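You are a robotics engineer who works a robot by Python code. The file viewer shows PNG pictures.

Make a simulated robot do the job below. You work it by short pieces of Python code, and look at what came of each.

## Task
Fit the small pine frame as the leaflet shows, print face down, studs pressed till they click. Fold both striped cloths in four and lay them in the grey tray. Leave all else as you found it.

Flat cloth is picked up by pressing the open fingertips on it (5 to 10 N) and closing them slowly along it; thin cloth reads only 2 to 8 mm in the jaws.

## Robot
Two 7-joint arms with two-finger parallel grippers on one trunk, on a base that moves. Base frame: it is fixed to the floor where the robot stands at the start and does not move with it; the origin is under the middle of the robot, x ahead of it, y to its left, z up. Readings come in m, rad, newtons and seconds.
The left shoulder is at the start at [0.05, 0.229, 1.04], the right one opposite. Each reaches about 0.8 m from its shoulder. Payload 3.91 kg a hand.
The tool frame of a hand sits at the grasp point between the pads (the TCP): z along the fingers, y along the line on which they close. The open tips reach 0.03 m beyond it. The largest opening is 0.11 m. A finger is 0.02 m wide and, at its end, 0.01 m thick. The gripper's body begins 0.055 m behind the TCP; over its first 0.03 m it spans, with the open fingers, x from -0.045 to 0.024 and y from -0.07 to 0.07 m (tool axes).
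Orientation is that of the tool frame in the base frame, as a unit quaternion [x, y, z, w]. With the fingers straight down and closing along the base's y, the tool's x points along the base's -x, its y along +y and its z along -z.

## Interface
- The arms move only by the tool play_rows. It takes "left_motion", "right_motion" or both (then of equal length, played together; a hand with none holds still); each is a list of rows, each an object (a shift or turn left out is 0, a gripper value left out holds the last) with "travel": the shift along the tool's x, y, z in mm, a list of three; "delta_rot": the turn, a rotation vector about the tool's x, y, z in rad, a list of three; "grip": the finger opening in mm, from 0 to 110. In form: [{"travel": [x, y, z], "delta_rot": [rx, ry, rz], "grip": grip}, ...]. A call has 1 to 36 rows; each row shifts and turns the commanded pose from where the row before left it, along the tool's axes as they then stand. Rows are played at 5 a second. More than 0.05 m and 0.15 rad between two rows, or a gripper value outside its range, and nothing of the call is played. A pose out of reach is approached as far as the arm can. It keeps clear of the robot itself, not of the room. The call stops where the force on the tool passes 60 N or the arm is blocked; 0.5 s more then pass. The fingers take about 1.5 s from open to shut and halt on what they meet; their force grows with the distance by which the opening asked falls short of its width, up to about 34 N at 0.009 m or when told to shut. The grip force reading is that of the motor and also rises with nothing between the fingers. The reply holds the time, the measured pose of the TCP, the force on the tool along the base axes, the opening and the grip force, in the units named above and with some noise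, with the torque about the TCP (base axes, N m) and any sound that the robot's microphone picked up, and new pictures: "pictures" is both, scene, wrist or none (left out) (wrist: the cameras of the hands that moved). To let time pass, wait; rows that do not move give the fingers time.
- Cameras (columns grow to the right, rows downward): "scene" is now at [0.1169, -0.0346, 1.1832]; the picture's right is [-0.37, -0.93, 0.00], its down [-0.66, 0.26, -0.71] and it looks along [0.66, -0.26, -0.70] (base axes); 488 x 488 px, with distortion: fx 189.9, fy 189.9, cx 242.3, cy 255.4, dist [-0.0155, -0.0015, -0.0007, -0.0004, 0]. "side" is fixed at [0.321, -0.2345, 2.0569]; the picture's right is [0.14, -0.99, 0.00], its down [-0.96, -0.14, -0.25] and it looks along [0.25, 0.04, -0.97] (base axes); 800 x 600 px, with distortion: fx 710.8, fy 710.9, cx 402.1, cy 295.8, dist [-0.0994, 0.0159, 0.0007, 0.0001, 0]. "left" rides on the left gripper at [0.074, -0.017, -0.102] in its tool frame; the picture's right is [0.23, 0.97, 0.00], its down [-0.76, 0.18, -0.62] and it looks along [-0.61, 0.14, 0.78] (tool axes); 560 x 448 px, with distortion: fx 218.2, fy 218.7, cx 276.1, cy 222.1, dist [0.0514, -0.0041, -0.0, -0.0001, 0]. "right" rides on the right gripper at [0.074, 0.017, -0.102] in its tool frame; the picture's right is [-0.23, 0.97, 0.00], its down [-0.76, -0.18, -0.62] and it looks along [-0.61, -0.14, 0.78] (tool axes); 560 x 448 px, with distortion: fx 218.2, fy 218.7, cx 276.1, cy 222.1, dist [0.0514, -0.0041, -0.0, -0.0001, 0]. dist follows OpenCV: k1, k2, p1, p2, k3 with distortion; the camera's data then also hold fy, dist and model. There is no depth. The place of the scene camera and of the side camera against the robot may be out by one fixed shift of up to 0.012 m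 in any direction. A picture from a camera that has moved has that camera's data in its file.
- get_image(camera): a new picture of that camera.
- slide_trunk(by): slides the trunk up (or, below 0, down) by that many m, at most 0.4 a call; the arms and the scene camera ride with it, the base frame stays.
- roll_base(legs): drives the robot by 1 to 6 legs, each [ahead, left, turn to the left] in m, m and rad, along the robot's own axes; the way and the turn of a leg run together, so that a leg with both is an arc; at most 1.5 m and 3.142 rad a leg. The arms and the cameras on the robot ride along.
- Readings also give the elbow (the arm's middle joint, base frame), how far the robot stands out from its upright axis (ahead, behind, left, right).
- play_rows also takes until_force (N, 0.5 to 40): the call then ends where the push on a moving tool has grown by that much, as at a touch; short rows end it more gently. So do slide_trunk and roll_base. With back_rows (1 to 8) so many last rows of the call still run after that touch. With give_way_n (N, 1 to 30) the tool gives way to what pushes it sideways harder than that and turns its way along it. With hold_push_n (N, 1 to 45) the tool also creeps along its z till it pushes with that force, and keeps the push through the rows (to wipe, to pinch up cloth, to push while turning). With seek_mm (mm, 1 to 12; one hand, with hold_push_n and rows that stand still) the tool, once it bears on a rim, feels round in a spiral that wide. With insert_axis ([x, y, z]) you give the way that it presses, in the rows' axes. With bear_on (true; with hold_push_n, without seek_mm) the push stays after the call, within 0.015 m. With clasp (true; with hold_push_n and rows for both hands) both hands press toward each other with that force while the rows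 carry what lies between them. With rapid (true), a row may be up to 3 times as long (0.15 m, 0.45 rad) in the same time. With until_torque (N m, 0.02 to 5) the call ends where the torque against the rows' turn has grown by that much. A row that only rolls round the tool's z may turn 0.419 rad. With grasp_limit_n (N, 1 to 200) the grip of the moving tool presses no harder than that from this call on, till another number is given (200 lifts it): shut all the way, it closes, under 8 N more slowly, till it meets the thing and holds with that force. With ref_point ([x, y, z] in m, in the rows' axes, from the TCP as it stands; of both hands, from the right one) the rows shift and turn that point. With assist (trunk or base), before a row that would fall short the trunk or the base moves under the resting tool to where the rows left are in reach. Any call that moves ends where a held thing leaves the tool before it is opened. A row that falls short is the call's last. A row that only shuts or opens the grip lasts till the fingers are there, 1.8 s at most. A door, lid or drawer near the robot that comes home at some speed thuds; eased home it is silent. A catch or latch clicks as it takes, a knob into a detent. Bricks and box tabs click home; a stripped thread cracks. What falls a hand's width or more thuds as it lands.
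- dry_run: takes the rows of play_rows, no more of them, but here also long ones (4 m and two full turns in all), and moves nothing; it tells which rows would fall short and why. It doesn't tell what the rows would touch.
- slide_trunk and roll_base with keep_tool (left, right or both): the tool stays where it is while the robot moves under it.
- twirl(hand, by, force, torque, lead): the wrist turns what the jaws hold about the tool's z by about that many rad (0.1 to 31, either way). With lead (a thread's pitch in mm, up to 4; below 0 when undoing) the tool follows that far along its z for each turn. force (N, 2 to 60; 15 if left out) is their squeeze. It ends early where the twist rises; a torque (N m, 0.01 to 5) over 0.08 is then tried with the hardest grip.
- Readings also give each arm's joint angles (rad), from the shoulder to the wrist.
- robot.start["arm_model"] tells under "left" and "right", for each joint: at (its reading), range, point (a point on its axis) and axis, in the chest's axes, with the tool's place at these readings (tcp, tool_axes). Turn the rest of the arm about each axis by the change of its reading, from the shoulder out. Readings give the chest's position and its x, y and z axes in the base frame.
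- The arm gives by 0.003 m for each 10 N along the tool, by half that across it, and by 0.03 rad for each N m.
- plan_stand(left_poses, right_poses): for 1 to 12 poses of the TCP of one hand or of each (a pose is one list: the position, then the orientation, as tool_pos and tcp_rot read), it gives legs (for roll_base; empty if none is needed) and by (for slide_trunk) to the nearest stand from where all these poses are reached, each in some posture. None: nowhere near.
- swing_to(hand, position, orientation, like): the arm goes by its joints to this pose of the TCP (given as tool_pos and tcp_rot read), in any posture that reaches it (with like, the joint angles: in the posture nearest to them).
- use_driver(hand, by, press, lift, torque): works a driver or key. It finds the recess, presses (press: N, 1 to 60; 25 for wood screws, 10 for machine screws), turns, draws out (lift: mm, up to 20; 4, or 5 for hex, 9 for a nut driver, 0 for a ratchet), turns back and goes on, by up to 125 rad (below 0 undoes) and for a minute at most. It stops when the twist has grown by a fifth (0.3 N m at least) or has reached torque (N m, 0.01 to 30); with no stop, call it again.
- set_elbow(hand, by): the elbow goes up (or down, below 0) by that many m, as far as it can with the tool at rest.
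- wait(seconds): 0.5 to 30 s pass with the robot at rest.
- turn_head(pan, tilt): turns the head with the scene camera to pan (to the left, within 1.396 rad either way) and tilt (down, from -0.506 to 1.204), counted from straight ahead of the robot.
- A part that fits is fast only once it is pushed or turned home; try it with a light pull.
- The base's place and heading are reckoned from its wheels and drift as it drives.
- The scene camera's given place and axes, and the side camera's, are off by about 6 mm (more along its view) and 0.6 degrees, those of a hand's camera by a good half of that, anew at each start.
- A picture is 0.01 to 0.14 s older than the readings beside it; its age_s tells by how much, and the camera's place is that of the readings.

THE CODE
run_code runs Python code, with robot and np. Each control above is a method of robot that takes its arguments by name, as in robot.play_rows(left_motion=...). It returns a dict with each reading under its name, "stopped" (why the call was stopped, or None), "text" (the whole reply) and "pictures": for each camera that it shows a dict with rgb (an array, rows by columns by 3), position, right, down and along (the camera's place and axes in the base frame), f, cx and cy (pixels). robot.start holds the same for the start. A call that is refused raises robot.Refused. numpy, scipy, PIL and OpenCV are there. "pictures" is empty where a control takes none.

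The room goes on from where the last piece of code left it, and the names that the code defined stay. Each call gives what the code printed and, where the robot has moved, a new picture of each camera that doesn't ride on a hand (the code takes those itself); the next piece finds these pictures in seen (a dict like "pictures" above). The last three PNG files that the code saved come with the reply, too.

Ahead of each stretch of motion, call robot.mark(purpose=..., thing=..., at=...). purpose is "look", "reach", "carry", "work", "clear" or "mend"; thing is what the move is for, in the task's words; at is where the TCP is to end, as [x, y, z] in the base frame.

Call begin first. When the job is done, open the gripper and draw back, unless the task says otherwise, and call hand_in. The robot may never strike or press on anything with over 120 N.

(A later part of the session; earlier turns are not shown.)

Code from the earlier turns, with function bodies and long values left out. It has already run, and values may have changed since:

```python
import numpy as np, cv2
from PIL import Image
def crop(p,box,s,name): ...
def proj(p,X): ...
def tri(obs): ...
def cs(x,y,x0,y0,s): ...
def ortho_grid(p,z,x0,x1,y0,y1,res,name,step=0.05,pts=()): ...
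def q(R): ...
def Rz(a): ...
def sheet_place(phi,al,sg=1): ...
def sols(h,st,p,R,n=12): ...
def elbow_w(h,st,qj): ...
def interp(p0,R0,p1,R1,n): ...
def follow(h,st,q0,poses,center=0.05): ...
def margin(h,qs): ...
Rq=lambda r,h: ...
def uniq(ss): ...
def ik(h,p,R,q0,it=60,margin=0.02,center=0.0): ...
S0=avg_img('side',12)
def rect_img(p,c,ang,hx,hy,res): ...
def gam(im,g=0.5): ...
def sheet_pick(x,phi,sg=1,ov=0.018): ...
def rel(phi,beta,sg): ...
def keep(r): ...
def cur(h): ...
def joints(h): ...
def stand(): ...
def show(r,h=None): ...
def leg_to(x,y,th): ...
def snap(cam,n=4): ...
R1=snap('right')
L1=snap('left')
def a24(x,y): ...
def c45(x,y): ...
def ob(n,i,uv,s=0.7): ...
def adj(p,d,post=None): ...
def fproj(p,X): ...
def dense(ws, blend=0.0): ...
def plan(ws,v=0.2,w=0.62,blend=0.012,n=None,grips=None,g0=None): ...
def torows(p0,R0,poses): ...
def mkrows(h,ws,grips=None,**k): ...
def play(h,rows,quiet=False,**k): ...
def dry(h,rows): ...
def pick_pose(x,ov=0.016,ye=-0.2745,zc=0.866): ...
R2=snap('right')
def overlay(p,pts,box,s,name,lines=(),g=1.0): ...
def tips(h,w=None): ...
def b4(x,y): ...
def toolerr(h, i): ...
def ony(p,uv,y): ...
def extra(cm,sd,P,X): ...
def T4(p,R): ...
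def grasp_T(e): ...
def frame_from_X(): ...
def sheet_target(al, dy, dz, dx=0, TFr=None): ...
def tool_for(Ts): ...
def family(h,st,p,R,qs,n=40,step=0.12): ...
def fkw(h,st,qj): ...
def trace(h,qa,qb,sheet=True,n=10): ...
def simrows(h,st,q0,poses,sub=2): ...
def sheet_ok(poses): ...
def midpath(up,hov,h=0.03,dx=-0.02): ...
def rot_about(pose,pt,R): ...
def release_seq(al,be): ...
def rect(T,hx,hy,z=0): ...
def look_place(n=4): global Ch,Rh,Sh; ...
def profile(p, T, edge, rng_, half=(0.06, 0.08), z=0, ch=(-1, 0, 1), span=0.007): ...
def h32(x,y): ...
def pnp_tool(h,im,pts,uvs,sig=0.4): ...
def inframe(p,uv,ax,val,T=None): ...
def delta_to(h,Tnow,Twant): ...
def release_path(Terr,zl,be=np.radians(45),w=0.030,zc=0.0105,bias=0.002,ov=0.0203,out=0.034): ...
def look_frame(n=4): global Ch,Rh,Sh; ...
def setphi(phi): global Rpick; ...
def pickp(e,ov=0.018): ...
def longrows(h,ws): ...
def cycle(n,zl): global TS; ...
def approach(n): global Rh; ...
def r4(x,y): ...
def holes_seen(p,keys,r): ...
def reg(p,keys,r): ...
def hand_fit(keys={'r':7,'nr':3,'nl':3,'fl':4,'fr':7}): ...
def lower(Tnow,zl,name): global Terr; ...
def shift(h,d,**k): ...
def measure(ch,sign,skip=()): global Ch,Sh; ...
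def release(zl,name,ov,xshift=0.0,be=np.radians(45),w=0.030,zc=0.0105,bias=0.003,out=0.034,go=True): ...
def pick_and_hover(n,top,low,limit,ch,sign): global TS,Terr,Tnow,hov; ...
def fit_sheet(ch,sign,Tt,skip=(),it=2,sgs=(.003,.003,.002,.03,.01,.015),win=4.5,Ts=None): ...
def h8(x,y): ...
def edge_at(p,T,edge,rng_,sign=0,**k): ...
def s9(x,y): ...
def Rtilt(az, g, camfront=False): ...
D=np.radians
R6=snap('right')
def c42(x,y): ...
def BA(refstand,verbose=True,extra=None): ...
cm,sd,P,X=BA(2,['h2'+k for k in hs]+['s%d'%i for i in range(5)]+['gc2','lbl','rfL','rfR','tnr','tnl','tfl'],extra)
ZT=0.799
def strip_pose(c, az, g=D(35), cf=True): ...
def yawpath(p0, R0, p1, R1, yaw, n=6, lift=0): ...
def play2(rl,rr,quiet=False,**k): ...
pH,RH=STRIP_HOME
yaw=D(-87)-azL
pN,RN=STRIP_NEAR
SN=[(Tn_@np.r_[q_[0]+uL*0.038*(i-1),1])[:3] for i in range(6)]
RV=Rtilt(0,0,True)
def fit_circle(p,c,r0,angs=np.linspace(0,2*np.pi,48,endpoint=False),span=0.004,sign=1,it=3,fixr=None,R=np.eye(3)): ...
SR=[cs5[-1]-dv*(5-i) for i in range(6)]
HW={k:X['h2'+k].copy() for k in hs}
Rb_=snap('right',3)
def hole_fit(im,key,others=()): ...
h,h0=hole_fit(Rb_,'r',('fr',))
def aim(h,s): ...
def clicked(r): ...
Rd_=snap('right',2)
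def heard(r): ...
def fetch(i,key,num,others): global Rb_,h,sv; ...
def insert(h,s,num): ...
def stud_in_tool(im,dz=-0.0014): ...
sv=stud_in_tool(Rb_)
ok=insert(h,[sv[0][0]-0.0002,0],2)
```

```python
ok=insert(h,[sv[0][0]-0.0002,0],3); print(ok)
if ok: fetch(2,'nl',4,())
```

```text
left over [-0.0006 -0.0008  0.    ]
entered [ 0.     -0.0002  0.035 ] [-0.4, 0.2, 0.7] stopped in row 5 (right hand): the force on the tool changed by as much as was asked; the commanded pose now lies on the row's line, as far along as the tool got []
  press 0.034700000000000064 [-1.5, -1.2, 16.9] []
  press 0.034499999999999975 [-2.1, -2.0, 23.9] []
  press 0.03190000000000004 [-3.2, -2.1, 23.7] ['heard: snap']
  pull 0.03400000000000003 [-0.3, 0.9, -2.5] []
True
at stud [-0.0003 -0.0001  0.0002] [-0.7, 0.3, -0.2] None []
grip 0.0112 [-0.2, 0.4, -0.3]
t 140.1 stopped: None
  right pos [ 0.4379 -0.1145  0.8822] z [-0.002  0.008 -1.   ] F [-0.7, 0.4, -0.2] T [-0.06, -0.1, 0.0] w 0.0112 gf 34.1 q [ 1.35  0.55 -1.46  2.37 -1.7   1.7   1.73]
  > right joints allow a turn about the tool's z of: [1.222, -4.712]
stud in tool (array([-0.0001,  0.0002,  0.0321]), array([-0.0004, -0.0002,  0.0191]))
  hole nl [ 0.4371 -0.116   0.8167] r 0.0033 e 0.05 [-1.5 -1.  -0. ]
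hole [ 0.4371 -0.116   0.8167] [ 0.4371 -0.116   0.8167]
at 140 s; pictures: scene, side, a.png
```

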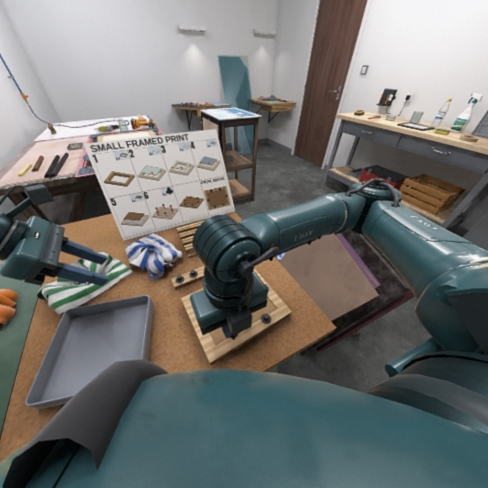

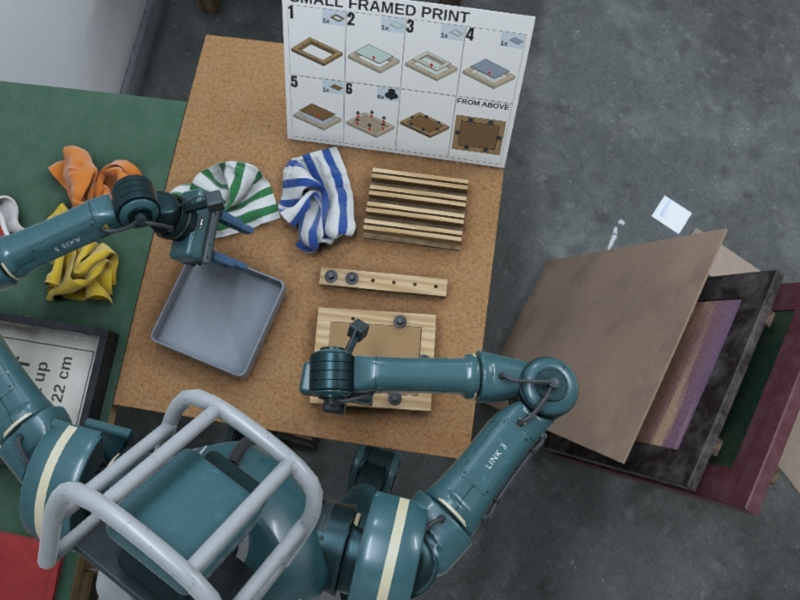

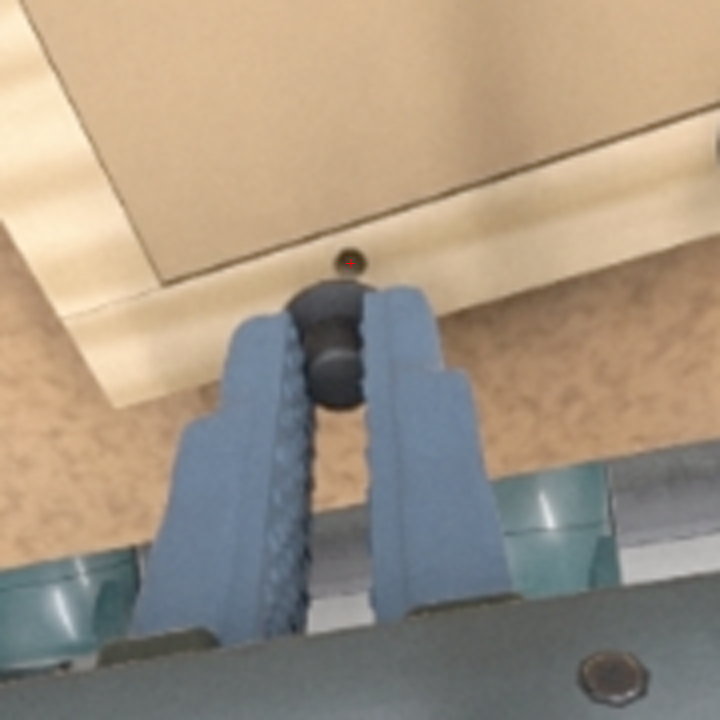

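```python
def insert(h,s,num):
    p0,R0,d=aim(h,s)
    robot.mark(purpose='work',thing='stud %d into its hole'%num,at=[float(x) for x in h+[0,0,0.032]])
    r=play('right',mkrows('right',[(p0+d+[0,0,-0.008],R0),(np.r_[(p0+d)[:2],h[2]+0.0465],R0)],v=0.07,blend=0.003),quiet=True)
    p1,R1=cur('right'); dd=aim(h,s)[2]; print('left over',dd); dd=dd*0.7 if np.linalg.norm(dd)>0.0004 else dd*0
    dzs=(0.002,0.006,0.010,0.0135)
    r=play('right',torows(p1,R1,[(p1+dd+[0,0,-dz],R1,None) for dz in dzs]),until_force=8,quiet=True)
    ov=cur('right')[0]-h; print('entered',ov,r['right_force'],r['stopped'],heard(r))
    if ov[2]>0.037: print('ON THE RIM'); return False
    got=heard(r); k=0
    while not got and r['right_force'][2]<40 and k<6:
        r=play('right',[{'travel':[0,0,2.7 if k==0 else 1.8]}]*(3 if k==0 else 2),quiet=True); k+=1
        got=heard(r); print('  press',cur('right')[0][2]-h[2],r['right_force'],got)
    F=r['right_force'][2]; up=F*0.41+1.9
    r=play('right',[{'travel':[0,0,-up*.45]},{'travel':[0,0,-up*.35]},{'travel':[0,0,-up*.2]},{},{}],quiet=True)
    print('  pull',cur('right')[0][2]-h[2],r['right_force'],heard(r))
    return bool(got) and r['right_force'][2]<-1.2
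ok=insert(h,[sv[0][0]-0.0002,0],4); print(ok)
if ok: fetch(1,'l',5,())
```

```text
left over [0.0001 0.0001 0.    ]
entered [ 0.0003 -0.0002  0.0352] [-0.2, 0.7, 0.1] stopped in row 4 (right hand): the force on the tool changed by as much as was asked; the commanded pose now lies on the row's line, as far along as the tool got []
  press 0.03490000000000004 [-1.3, -1.5, 22.1] []
  press 0.033299999999999996 [-1.9, -2.5, 26.2] []
  press 0.03160000000000007 [-2.6, -3.5, 32.6] ['heard: snap']
  pull 0.03420000000000001 [-0.3, 0.3, -3.3] []
True
at stud [0.0007 0.0003 0.0014] [-0.3, 0.7, -0.2] None []
grip 0.0111 [-0.3, 0.7, -0.1]
t 151.9 stopped: None
  right pos [ 0.5003 -0.0629  0.8828] z [-0.002 -0.002 -1.   ] F [-0.4, 0.5, -0.7] T [-0.06, -0.04, 0.0] w 0.0111 gf 33.6 q [ 1.37  0.36 -1.44  2.06 -1.71  1.71  1.61]
  > right joints allow a turn about the tool's z of: [1.396, -4.538]
stud in tool (array([-0.0001,  0.0001,  0.0321]), array([-0.0003, -0.0002,  0.0191]))
  hole l [ 0.5004 -0.0644  0.8167] r 0.0032 e 0.02 [-2.  -0.9  0.1]
hole [ 0.5004 -0.0644  0.8167] [ 0.5004 -0.0644  0.8167]
at 152 s; pictures: scene, side, a.png
```

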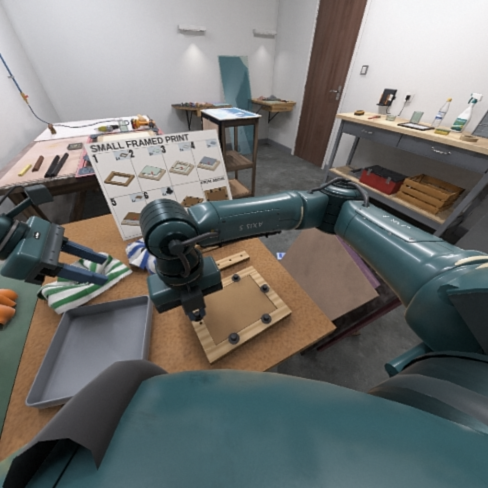

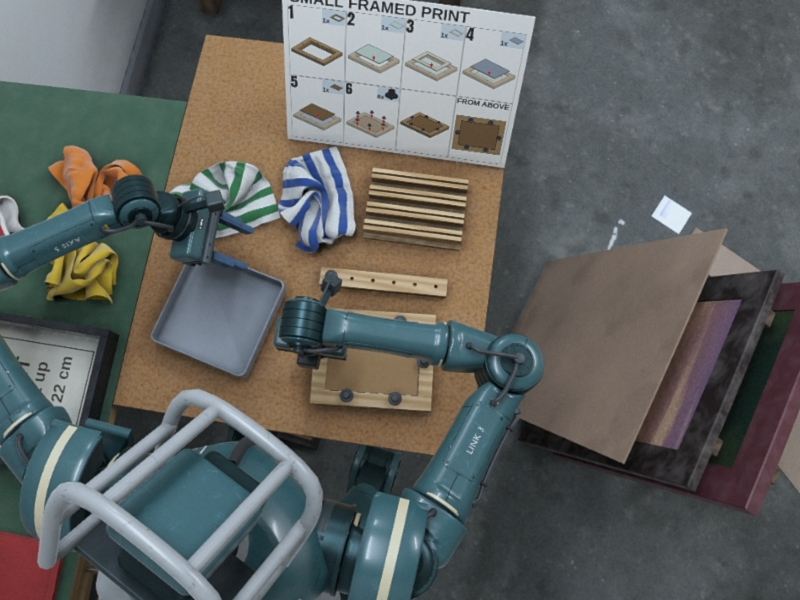

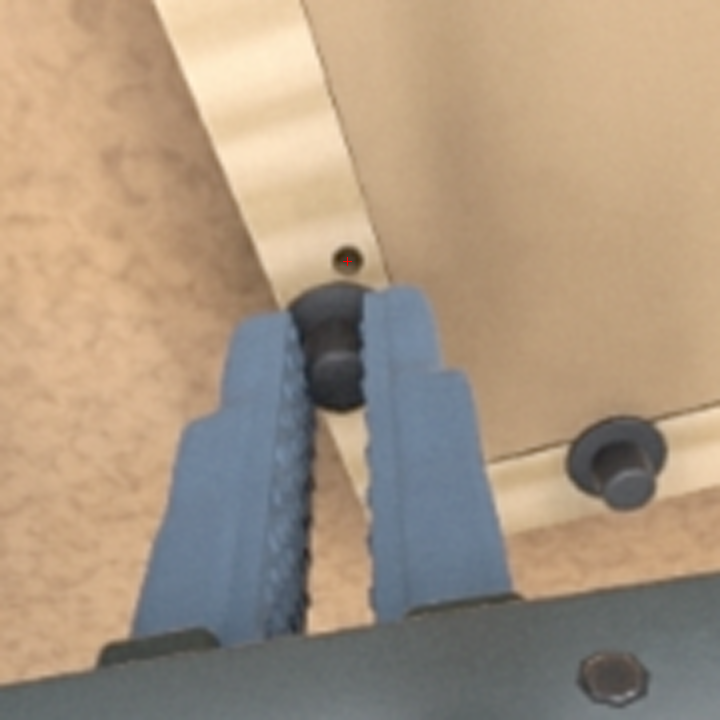

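```python
ok=insert(h,[-0.0008,0],5); print(ok)
if ok: fetch(0,'fl',6,())
```

```text
left over [-0.0005 -0.0008  0.    ]
entered [0.0011 0.0001 0.0349] [-1.2, -0.2, 6.6] None []
  press 0.03370000000000006 [-3.6, -3.2, 22.3] ['heard: snap']
  pull 0.03500000000000003 [-0.7, 0.4, -2.9] []
True
at stud [ 0.0003 -0.0009  0.0002] [-1.0, 0.7, -0.3] None []
grip 0.0112 [-0.8, 0.5, 0.4]
t 161.1 stopped: None
  right pos [ 0.573  -0.1032  0.8821] z [-0.006  0.004 -1.   ] F [-0.3, 0.4, -0.4] T [-0.06, -0.04, 0.0] w 0.0112 gf 34.1 q [ 1.39  0.45 -1.43  1.87 -1.7   1.67  1.32]
  > right joints allow a turn about the tool's z of: [1.745, -4.189]
stud in tool (array([ 0.    , -0.    ,  0.0321]), array([-0.0004, -0.0005,  0.0191]))
  hole fl [ 0.5735 -0.1043  0.8167] r 0.0033 e 0.02 [-0.9 -0.6  0.2]
hole [ 0.5735 -0.1043  0.8167] [ 0.5735 -0.1043  0.8167]
at 161 s; pictures: scene, side, a.png
```

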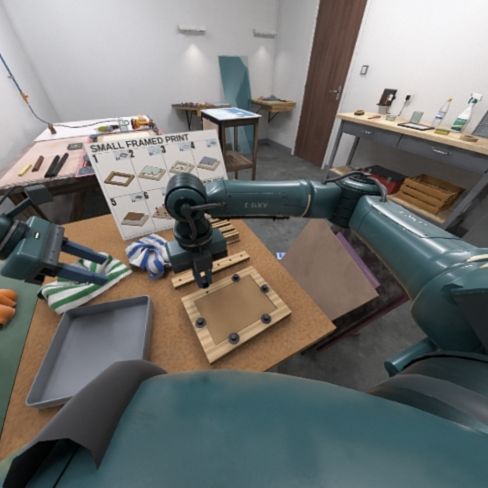

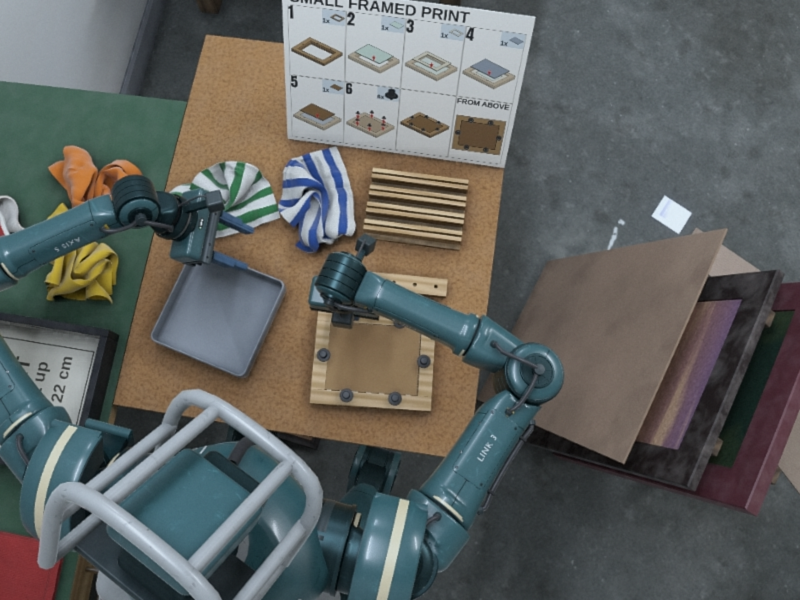

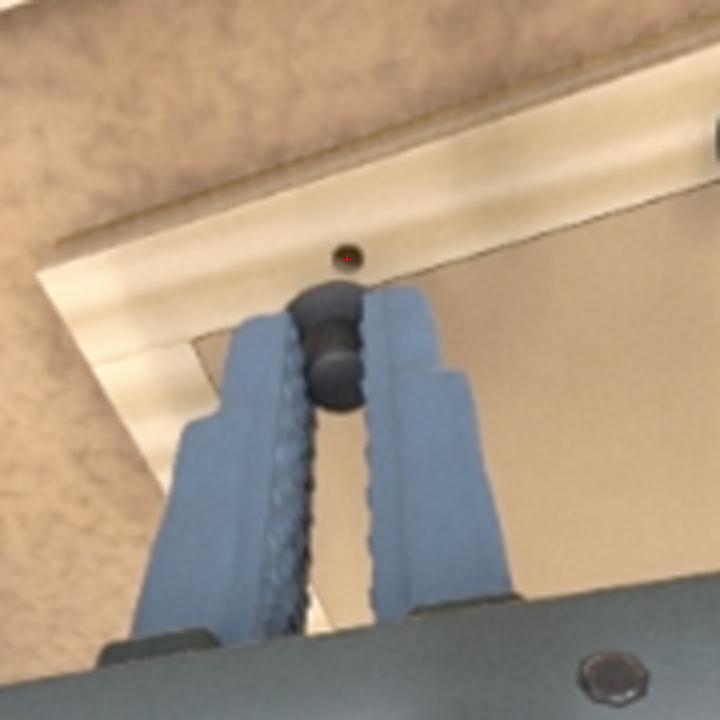

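```python
ok=insert(h,[-0.0001,0],6); print(ok)
assert ok
robot.mark(purpose='clear',thing='frame',at=[0.57,-0.27,0.95])
r=play('right',[{'grip':30}],quiet=True)
p0,R0_=cur('right')
rowsR=mkrows('right',[(p0+[0,0,0.04],RV),(np.array([0.57,-0.27,0.94]),RV)],v=[0.12,0.2],blend=0.01)
robot.mark(purpose='reach',thing='empty stud strip',at=[float(x) for x in pN])
rowsL=mkrows('left',[(pN+[0,0.018,0.04],RN)],v=0.16)
N=max(len(rowsR),len(rowsL)+3); rowsL=[{}]*(N-len(rowsL))+rowsL; rowsR=rowsR+[{}]*(N-len(rowsR)); print(N)
r=play2(rowsL,rowsR)
L10=snap('left',3); S7=snap('side',6)
overlay(adj(L10,cm['left']),[np.array(s)-[0,0,.003] for s in SN]+tips('left'),(130,0,430,280),3,'a.png',g=0.8)
crop(S7,(295,255,465,420),6,'b.png')
```

```text
left over [-0.0003  0.0002  0.    ]
entered [ 0.0008 -0.0006  0.034 ] [-2.8, 0.8, 3.6] None []
  press 0.03280000000000005 [-6.1, -1.1, 17.8] ['heard: snap']
  pull 0.03280000000000005 [-0.6, 0.5, -2.7] []
True
12
t 168.7 stopped: None
  left pos [ 0.6531 -0.1013  0.8722] z [ 0.034 -0.567 -0.823] F [0.5, 0.1, 0.7] T [0.05, 0.05, -0.04] w 0.0525 gf 0.0 q [ 1.55  0.39 -1.75  1.59 -1.41  0.8  -0.31]
  right pos [ 0.57   -0.2704  0.9393] z [ 0.004 -0.004 -1.   ] F [-0.3, 0.6, -0.2] T [-0.09, -0.03, 0.01] w 0.0302 gf 0.0 q [ 1.45  0.94 -1.3   2.   -1.57  1.76  0.96]
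  > left joints allow a turn about the tool's z of: [2.618, -4.363]
  > right joints allow a turn about the tool's z of: [1.92, -3.84]
  elbows [0.545, 0.284, 1.0839] [0.3861, -0.502, 1.0741] chest z 1.0926
at 169 s; pictures: scene, side, a.png, b.png
```

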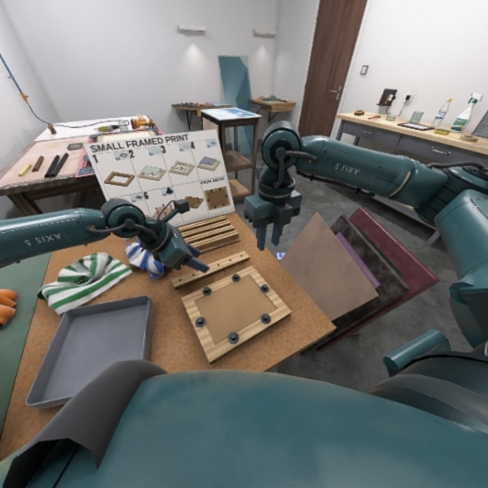

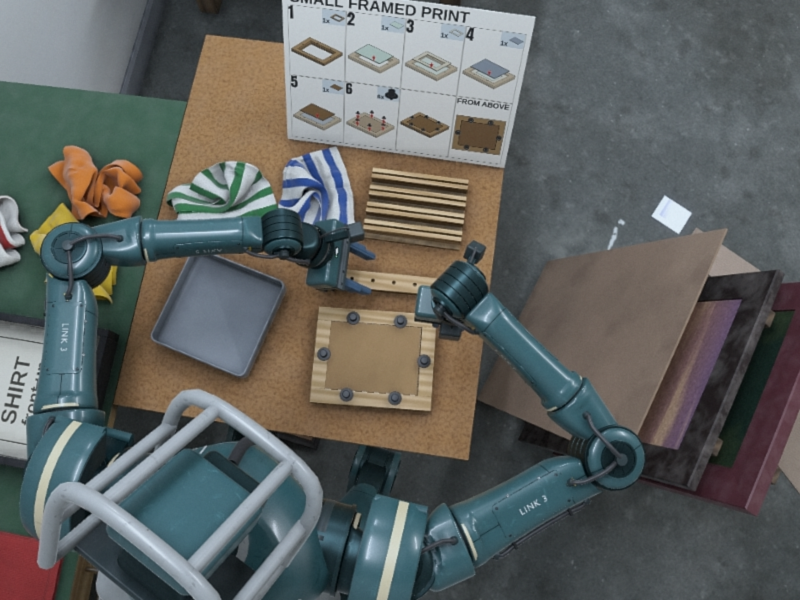

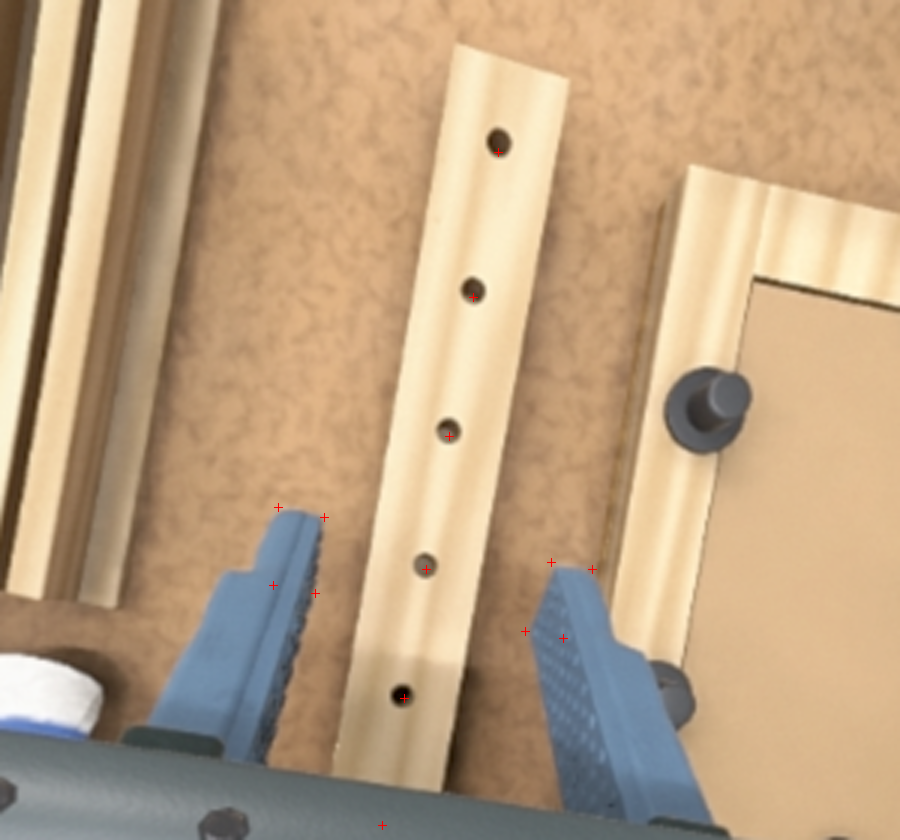

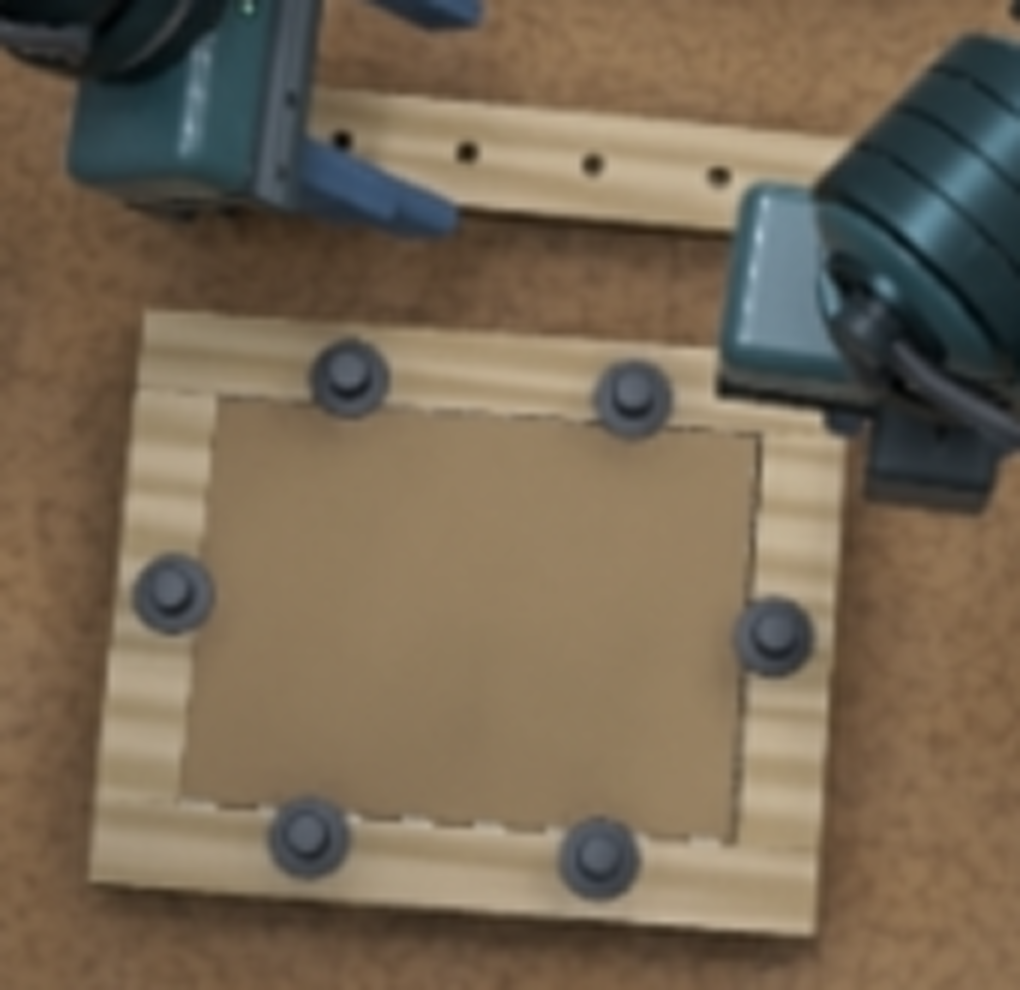

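```python
pg=pN+[0,-0.001,0.001]
r=play('left',mkrows('left',[(pg+[0,0.005,0.018],RN),(pg,RN)],v=0.08,blend=0.005),quiet=True)
r=play('left',[{'grip':0}],grasp_limit_n=25)
assert 0.029<r['left_grip_width']<0.034
robot.mark(purpose='carry',thing='empty stud strip',at=[float(x) for x in pH])
ws=[(pg+[0,0.005,0.05],RN),(np.array([0.69,0.0,0.915]),Rz(yaw*0.75)@RH),(np.array([0.80,0.16,0.925]),Rz(yaw*0.25)@RH),(pH+[-0.003,0,0.075],RH),(pH+[0.001,-0.001,0.008],RH)]
r=play('left',mkrows('left',ws,v=[0.12,0.2,0.2,0.18,0.11],w=0.62,blend=0.014))
p0,R0_=cur('left')
r=play('left',torows(p0,R0_,[(p0+[0,0,-dz],R0_,None) for dz in (0.004,0.007,0.009,0.011)]),until_force=3)
L11=snap('left',2); crop(gam(L11['rgb'],.8),(130,0,430,280),3,'a.png')
```

```text
t 171.2 stopped: None
  left pos [ 0.6531 -0.1205  0.833 ] z [ 0.038 -0.569 -0.822] F [1.1, 0.0, 0.7] T [0.07, 0.08, -0.05] w 0.0316 gf 22.5 q [ 1.48  0.32 -1.78  1.52 -1.47  0.74 -0.31]
  > left joints allow a turn about the tool's z of: [2.618, -4.363]
t 175.5 stopped: None
  left pos [0.9345 0.2017 0.8401] z [ 0.57  -0.057 -0.82 ] F [-0.1, -0.7, 1.6] T [0.11, 0.17, 0.06] w 0.0316 gf 22.3 q [ 1.48  0.4  -1.81  0.66 -1.59  0.75  0.33]
  > left joints allow a turn about the tool's z of: [3.316, -2.618]
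t 176.7 stopped: stopped in row 4 (left hand): the force on the tool changed by as much as was asked; the commanded pose now lies on the row's line, as far along as the tool got
  left pos [0.9347 0.2021 0.8354] z [ 0.572 -0.057 -0.818] F [-0.5, -0.8, 2.5] T [0.1, 0.04, 0.04] w 0.0316 gf 22.2 q [ 1.47  0.39 -1.81  0.65 -1.59  0.74  0.33]
  > left joints allow a turn about the tool's z of: [3.316, -2.618]
  > stopped in row 4 (left hand): the force on the tool changed by as much as was asked; the commanded pose now lies on the row's line, as far along as the tool got
at 177 s; pictures: scene, side, a.png
```

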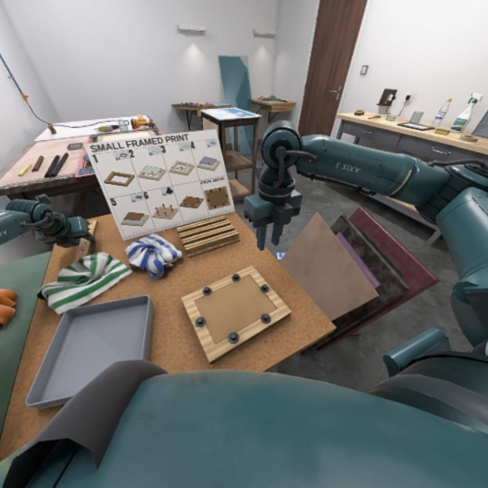

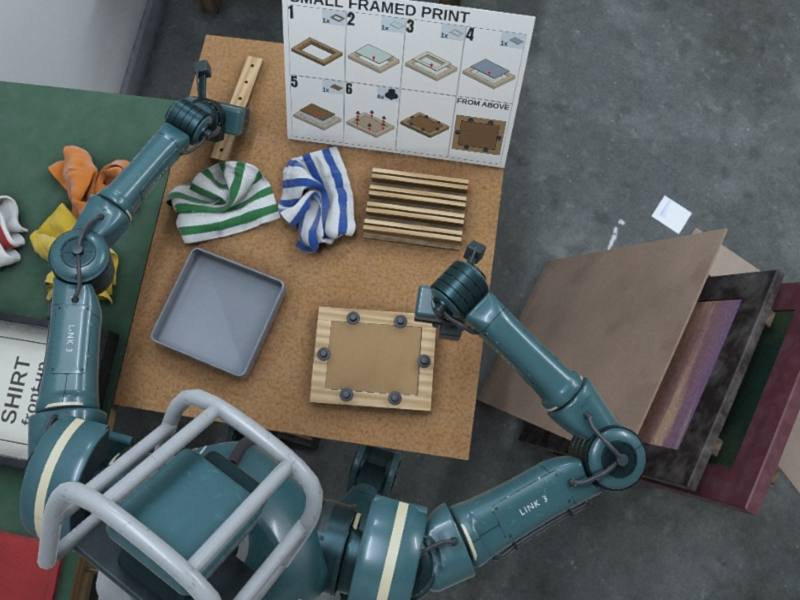

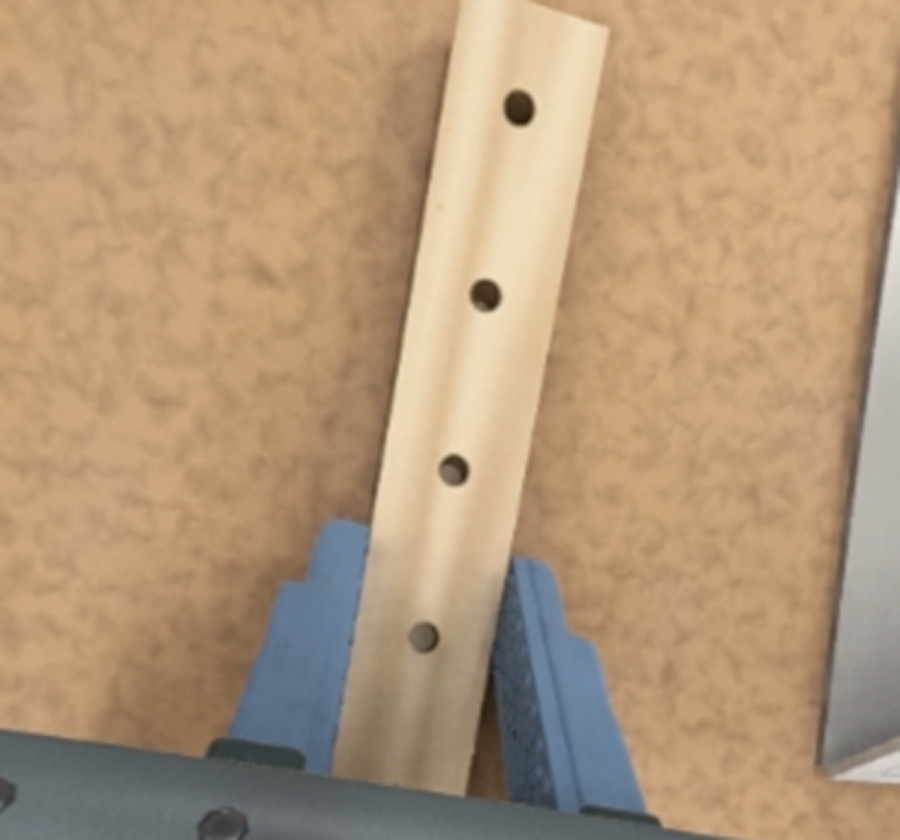

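```python
robot.mark(purpose='clear',thing='empty stud strip',at=[0.71,0.21,0.93])
p0,R0_=cur('left')
RL=Rtilt(D(-15),D(25),True)
rows=[{'grip':52}]+mkrows('left',[(p0+[-0.02,0,0.07],R0_),(np.array([0.71,0.21,0.93]),RL)],v=[0.12,0.2],blend=0.015)
r=play('left',rows)
L12=snap('left',4);C12=snap('scene',6);S12=snap('side',6)
crop(gam(L12['rgb'],.9),(60,0,560,290),2.8,'a.png')
crop(C12,(25,215,205,335),7.5,'b.png')
ortho_grid(adj(S0,cm['side']),ZT+0.005,0.62,0.95,-0.13,0.33,0.00035,'c.png',0.05)
```

```text
t 180.0 stopped: None
  left pos [0.7095 0.2108 0.9297] z [ 0.409 -0.11  -0.906] F [0.2, -0.4, 1.8] T [0.08, 0.13, 0.02] w 0.0516 gf 0.2 q [ 1.87  1.04 -1.91  1.9  -1.74  1.11  0.72]
  > left joints allow a turn about the tool's z of: [3.665, -2.269]
at 180 s; pictures: scene, side, a.png, b.png, c.png
```

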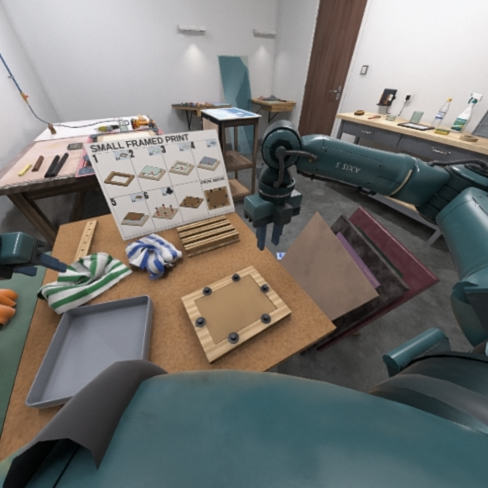

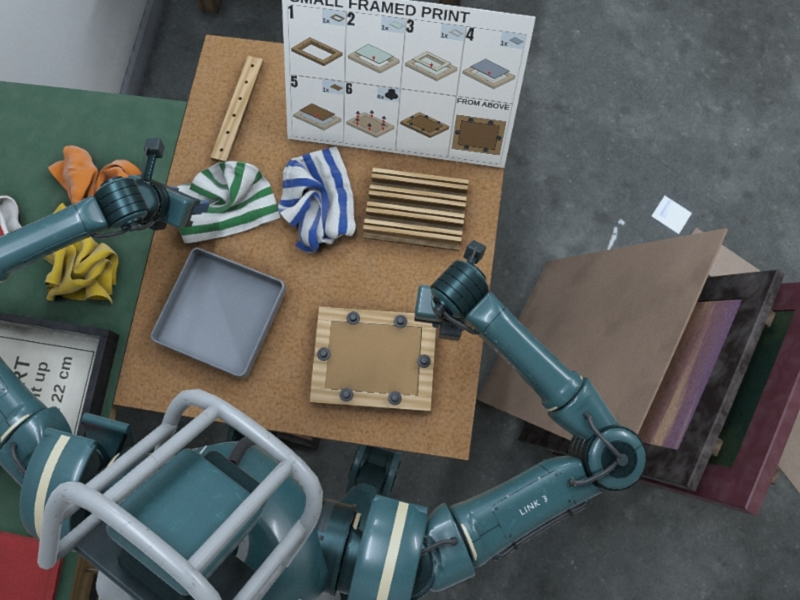

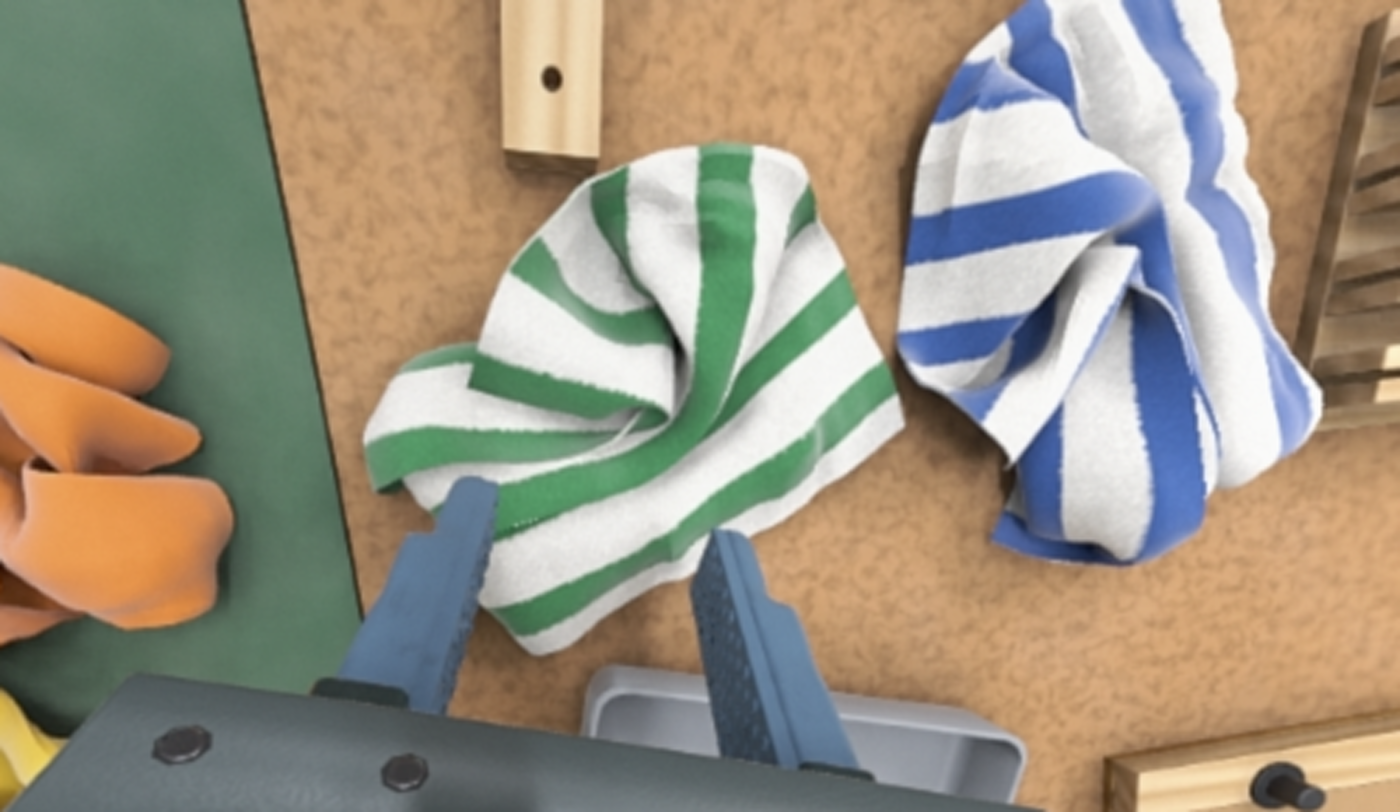

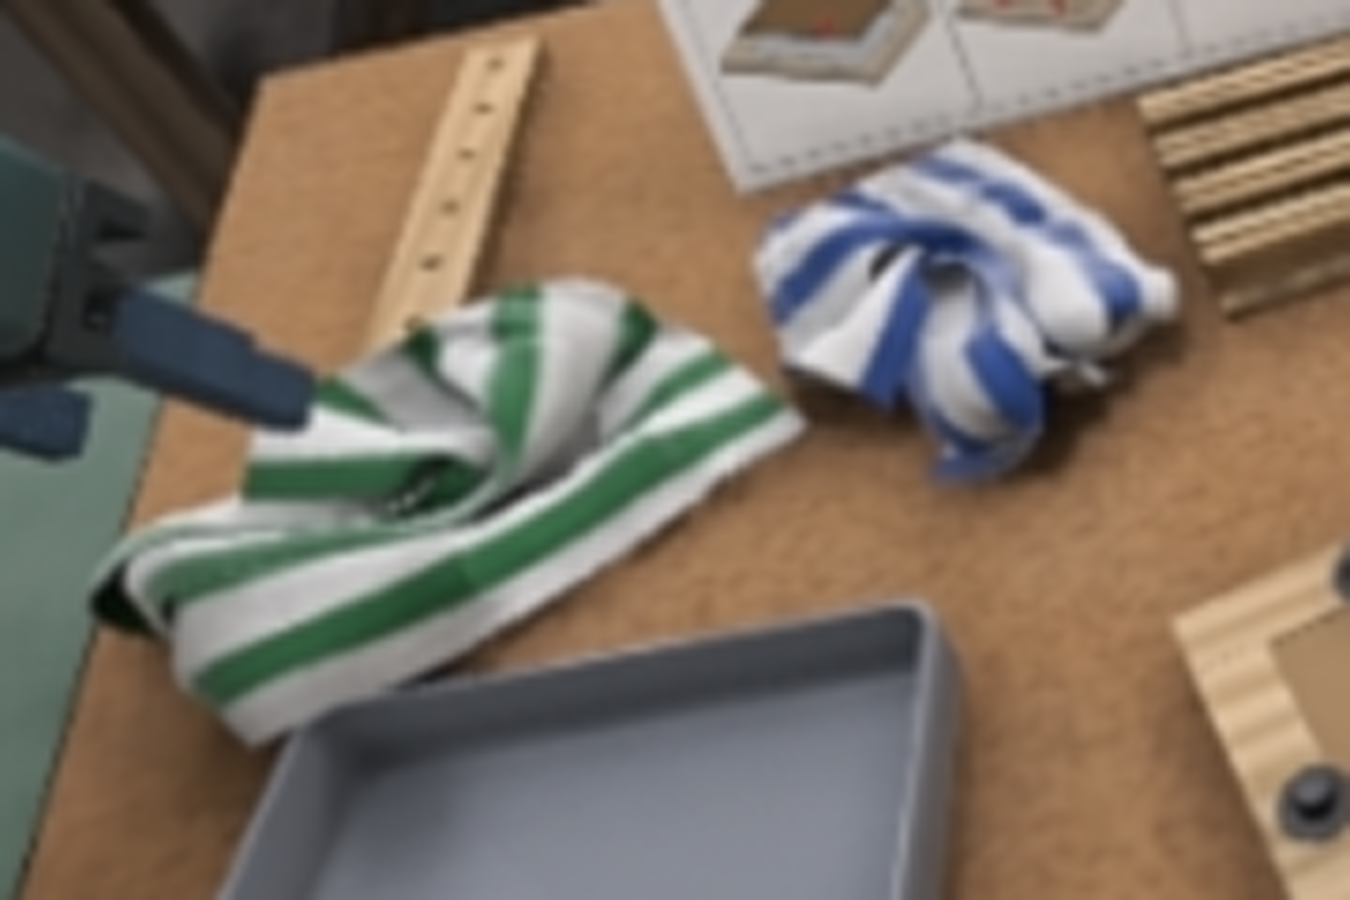

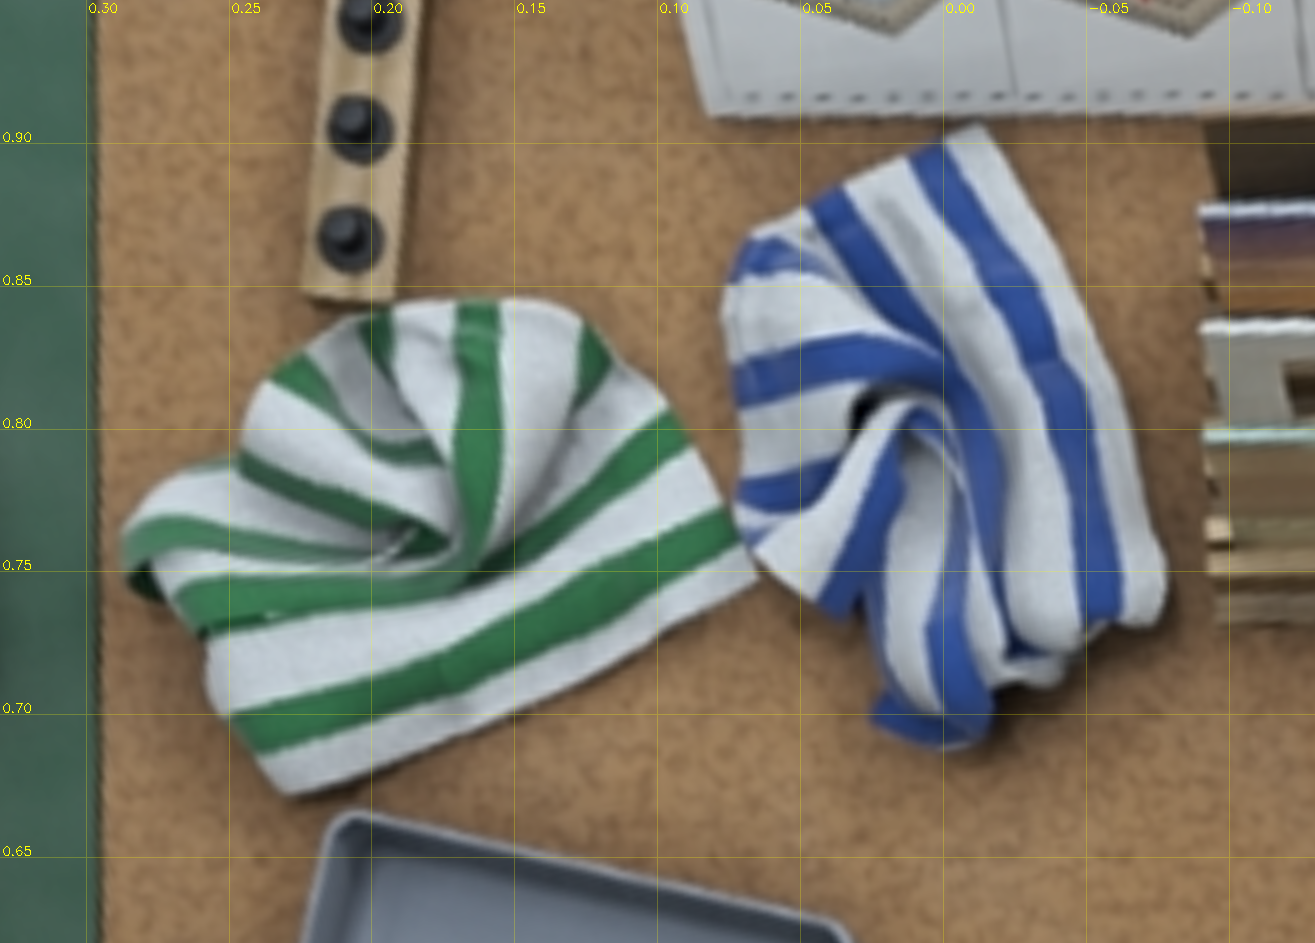

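```python
A=cv2.resize(gam(R6['rgb'],.7)[0:105,75:215],None,fx=7,fy=7,interpolation=cv2.INTER_CUBIC)
Image.fromarray(np.ascontiguousarray(np.rot90(A,-1))).save('a.png')
crop(gam(R2['rgb'],.8),(215,0,335,125),9,'b.png')
A=cv2.resize(gam(L1['rgb'],.8)[70:215,0:160],None,fx=5,fy=5,interpolation=cv2.INTER_CUBIC)
B=cv2.resize(gam(R1['rgb'],.8)[125:270,220:375],None,fx=5,fy=5,interpolation=cv2.INTER_CUBIC)
Image.fromarray(np.hstack([A,B])).save('c.png')
La=adj(L12,cm['left']);Ca=adj(C12,cm['scene']);Sa=adj(S0,cm['side'])
def l28(x,y): return cs(x,y,60,0,2.8)
def c75(x,y): return cs(x,y,25,215,7.5)
def og(x,y): return proj(Sa,[0.95-y*0.00035,0.33-x*0.00035,ZT+0.005])[0]
for n,a_,b_,c_ in [('gA',(905,427),(808,424),(760,579)),('gB',(469,389),(245,499),(238,474)),('gB2',(474,351),(247,464),(241,452)),('g6',(511,271),(318,403),(270,380)),('g6b',(541,238),(330,376),(303,353)),('g4',(725,146),(520,290),(477,303)),('g2',(851,288),(722,358),(680,425)),('gC',(540,655),(254,746),(288,797)),('gloop',(385,492),(125,632),(155,600)),('bB',(1010,465),None,(755,550)),('bD',(992,541),(935,478),(872,716)),('bE',(1320,400),(1175,285),(1165,590))]:
    obs=[(La,l28(*a_)),(Sa,og(*c_))]+([(Ca,c75(*b_))] if b_ else []); print(n,*tri(obs))
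```

```text
gA [0.748  0.0663 0.7994] [np.float64(3.3), np.float64(1.5), np.float64(2.0)]
gB [0.7719 0.2402 0.8261] [np.float64(4.9), np.float64(4.4), np.float64(0.9)]
gB2 [0.7803 0.2367 0.8326] [np.float64(3.1), np.float64(2.1), np.float64(1.3)]
g6 [0.8048 0.2227 0.8312] [np.float64(3.3), np.float64(2.6), np.float64(4.4)]
g6b [0.8114 0.2127 0.8366] [np.float64(2.6), np.float64(1.7), np.float64(0.9)]
g4 [0.832  0.1528 0.8354] [np.float64(1.5), np.float64(1.3), np.float64(2.3)]
g2 [0.8007 0.0937 0.801 ] [np.float64(2.5), np.float64(2.0), np.float64(0.7)]
gC [0.6673 0.2269 0.8162] [np.float64(1.6), np.float64(2.1), np.float64(0.6)]
gloop [0.7363 0.2755 0.8147] [np.float64(4.3), np.float64(3.8), np.float64(0.8)]
bB [0.7349 0.0569 0.8494] [np.float64(6.6), np.float64(6.6)]
bD [0.6979 0.0258 0.8015] [np.float64(3.6), np.float64(2.2), np.float64(1.7)]
bE [ 0.7401 -0.08    0.8208] [np.float64(1.7), np.float64(2.2), np.float64(0.7)]
at 180 s; pictures: a.png, b.png, c.png
```

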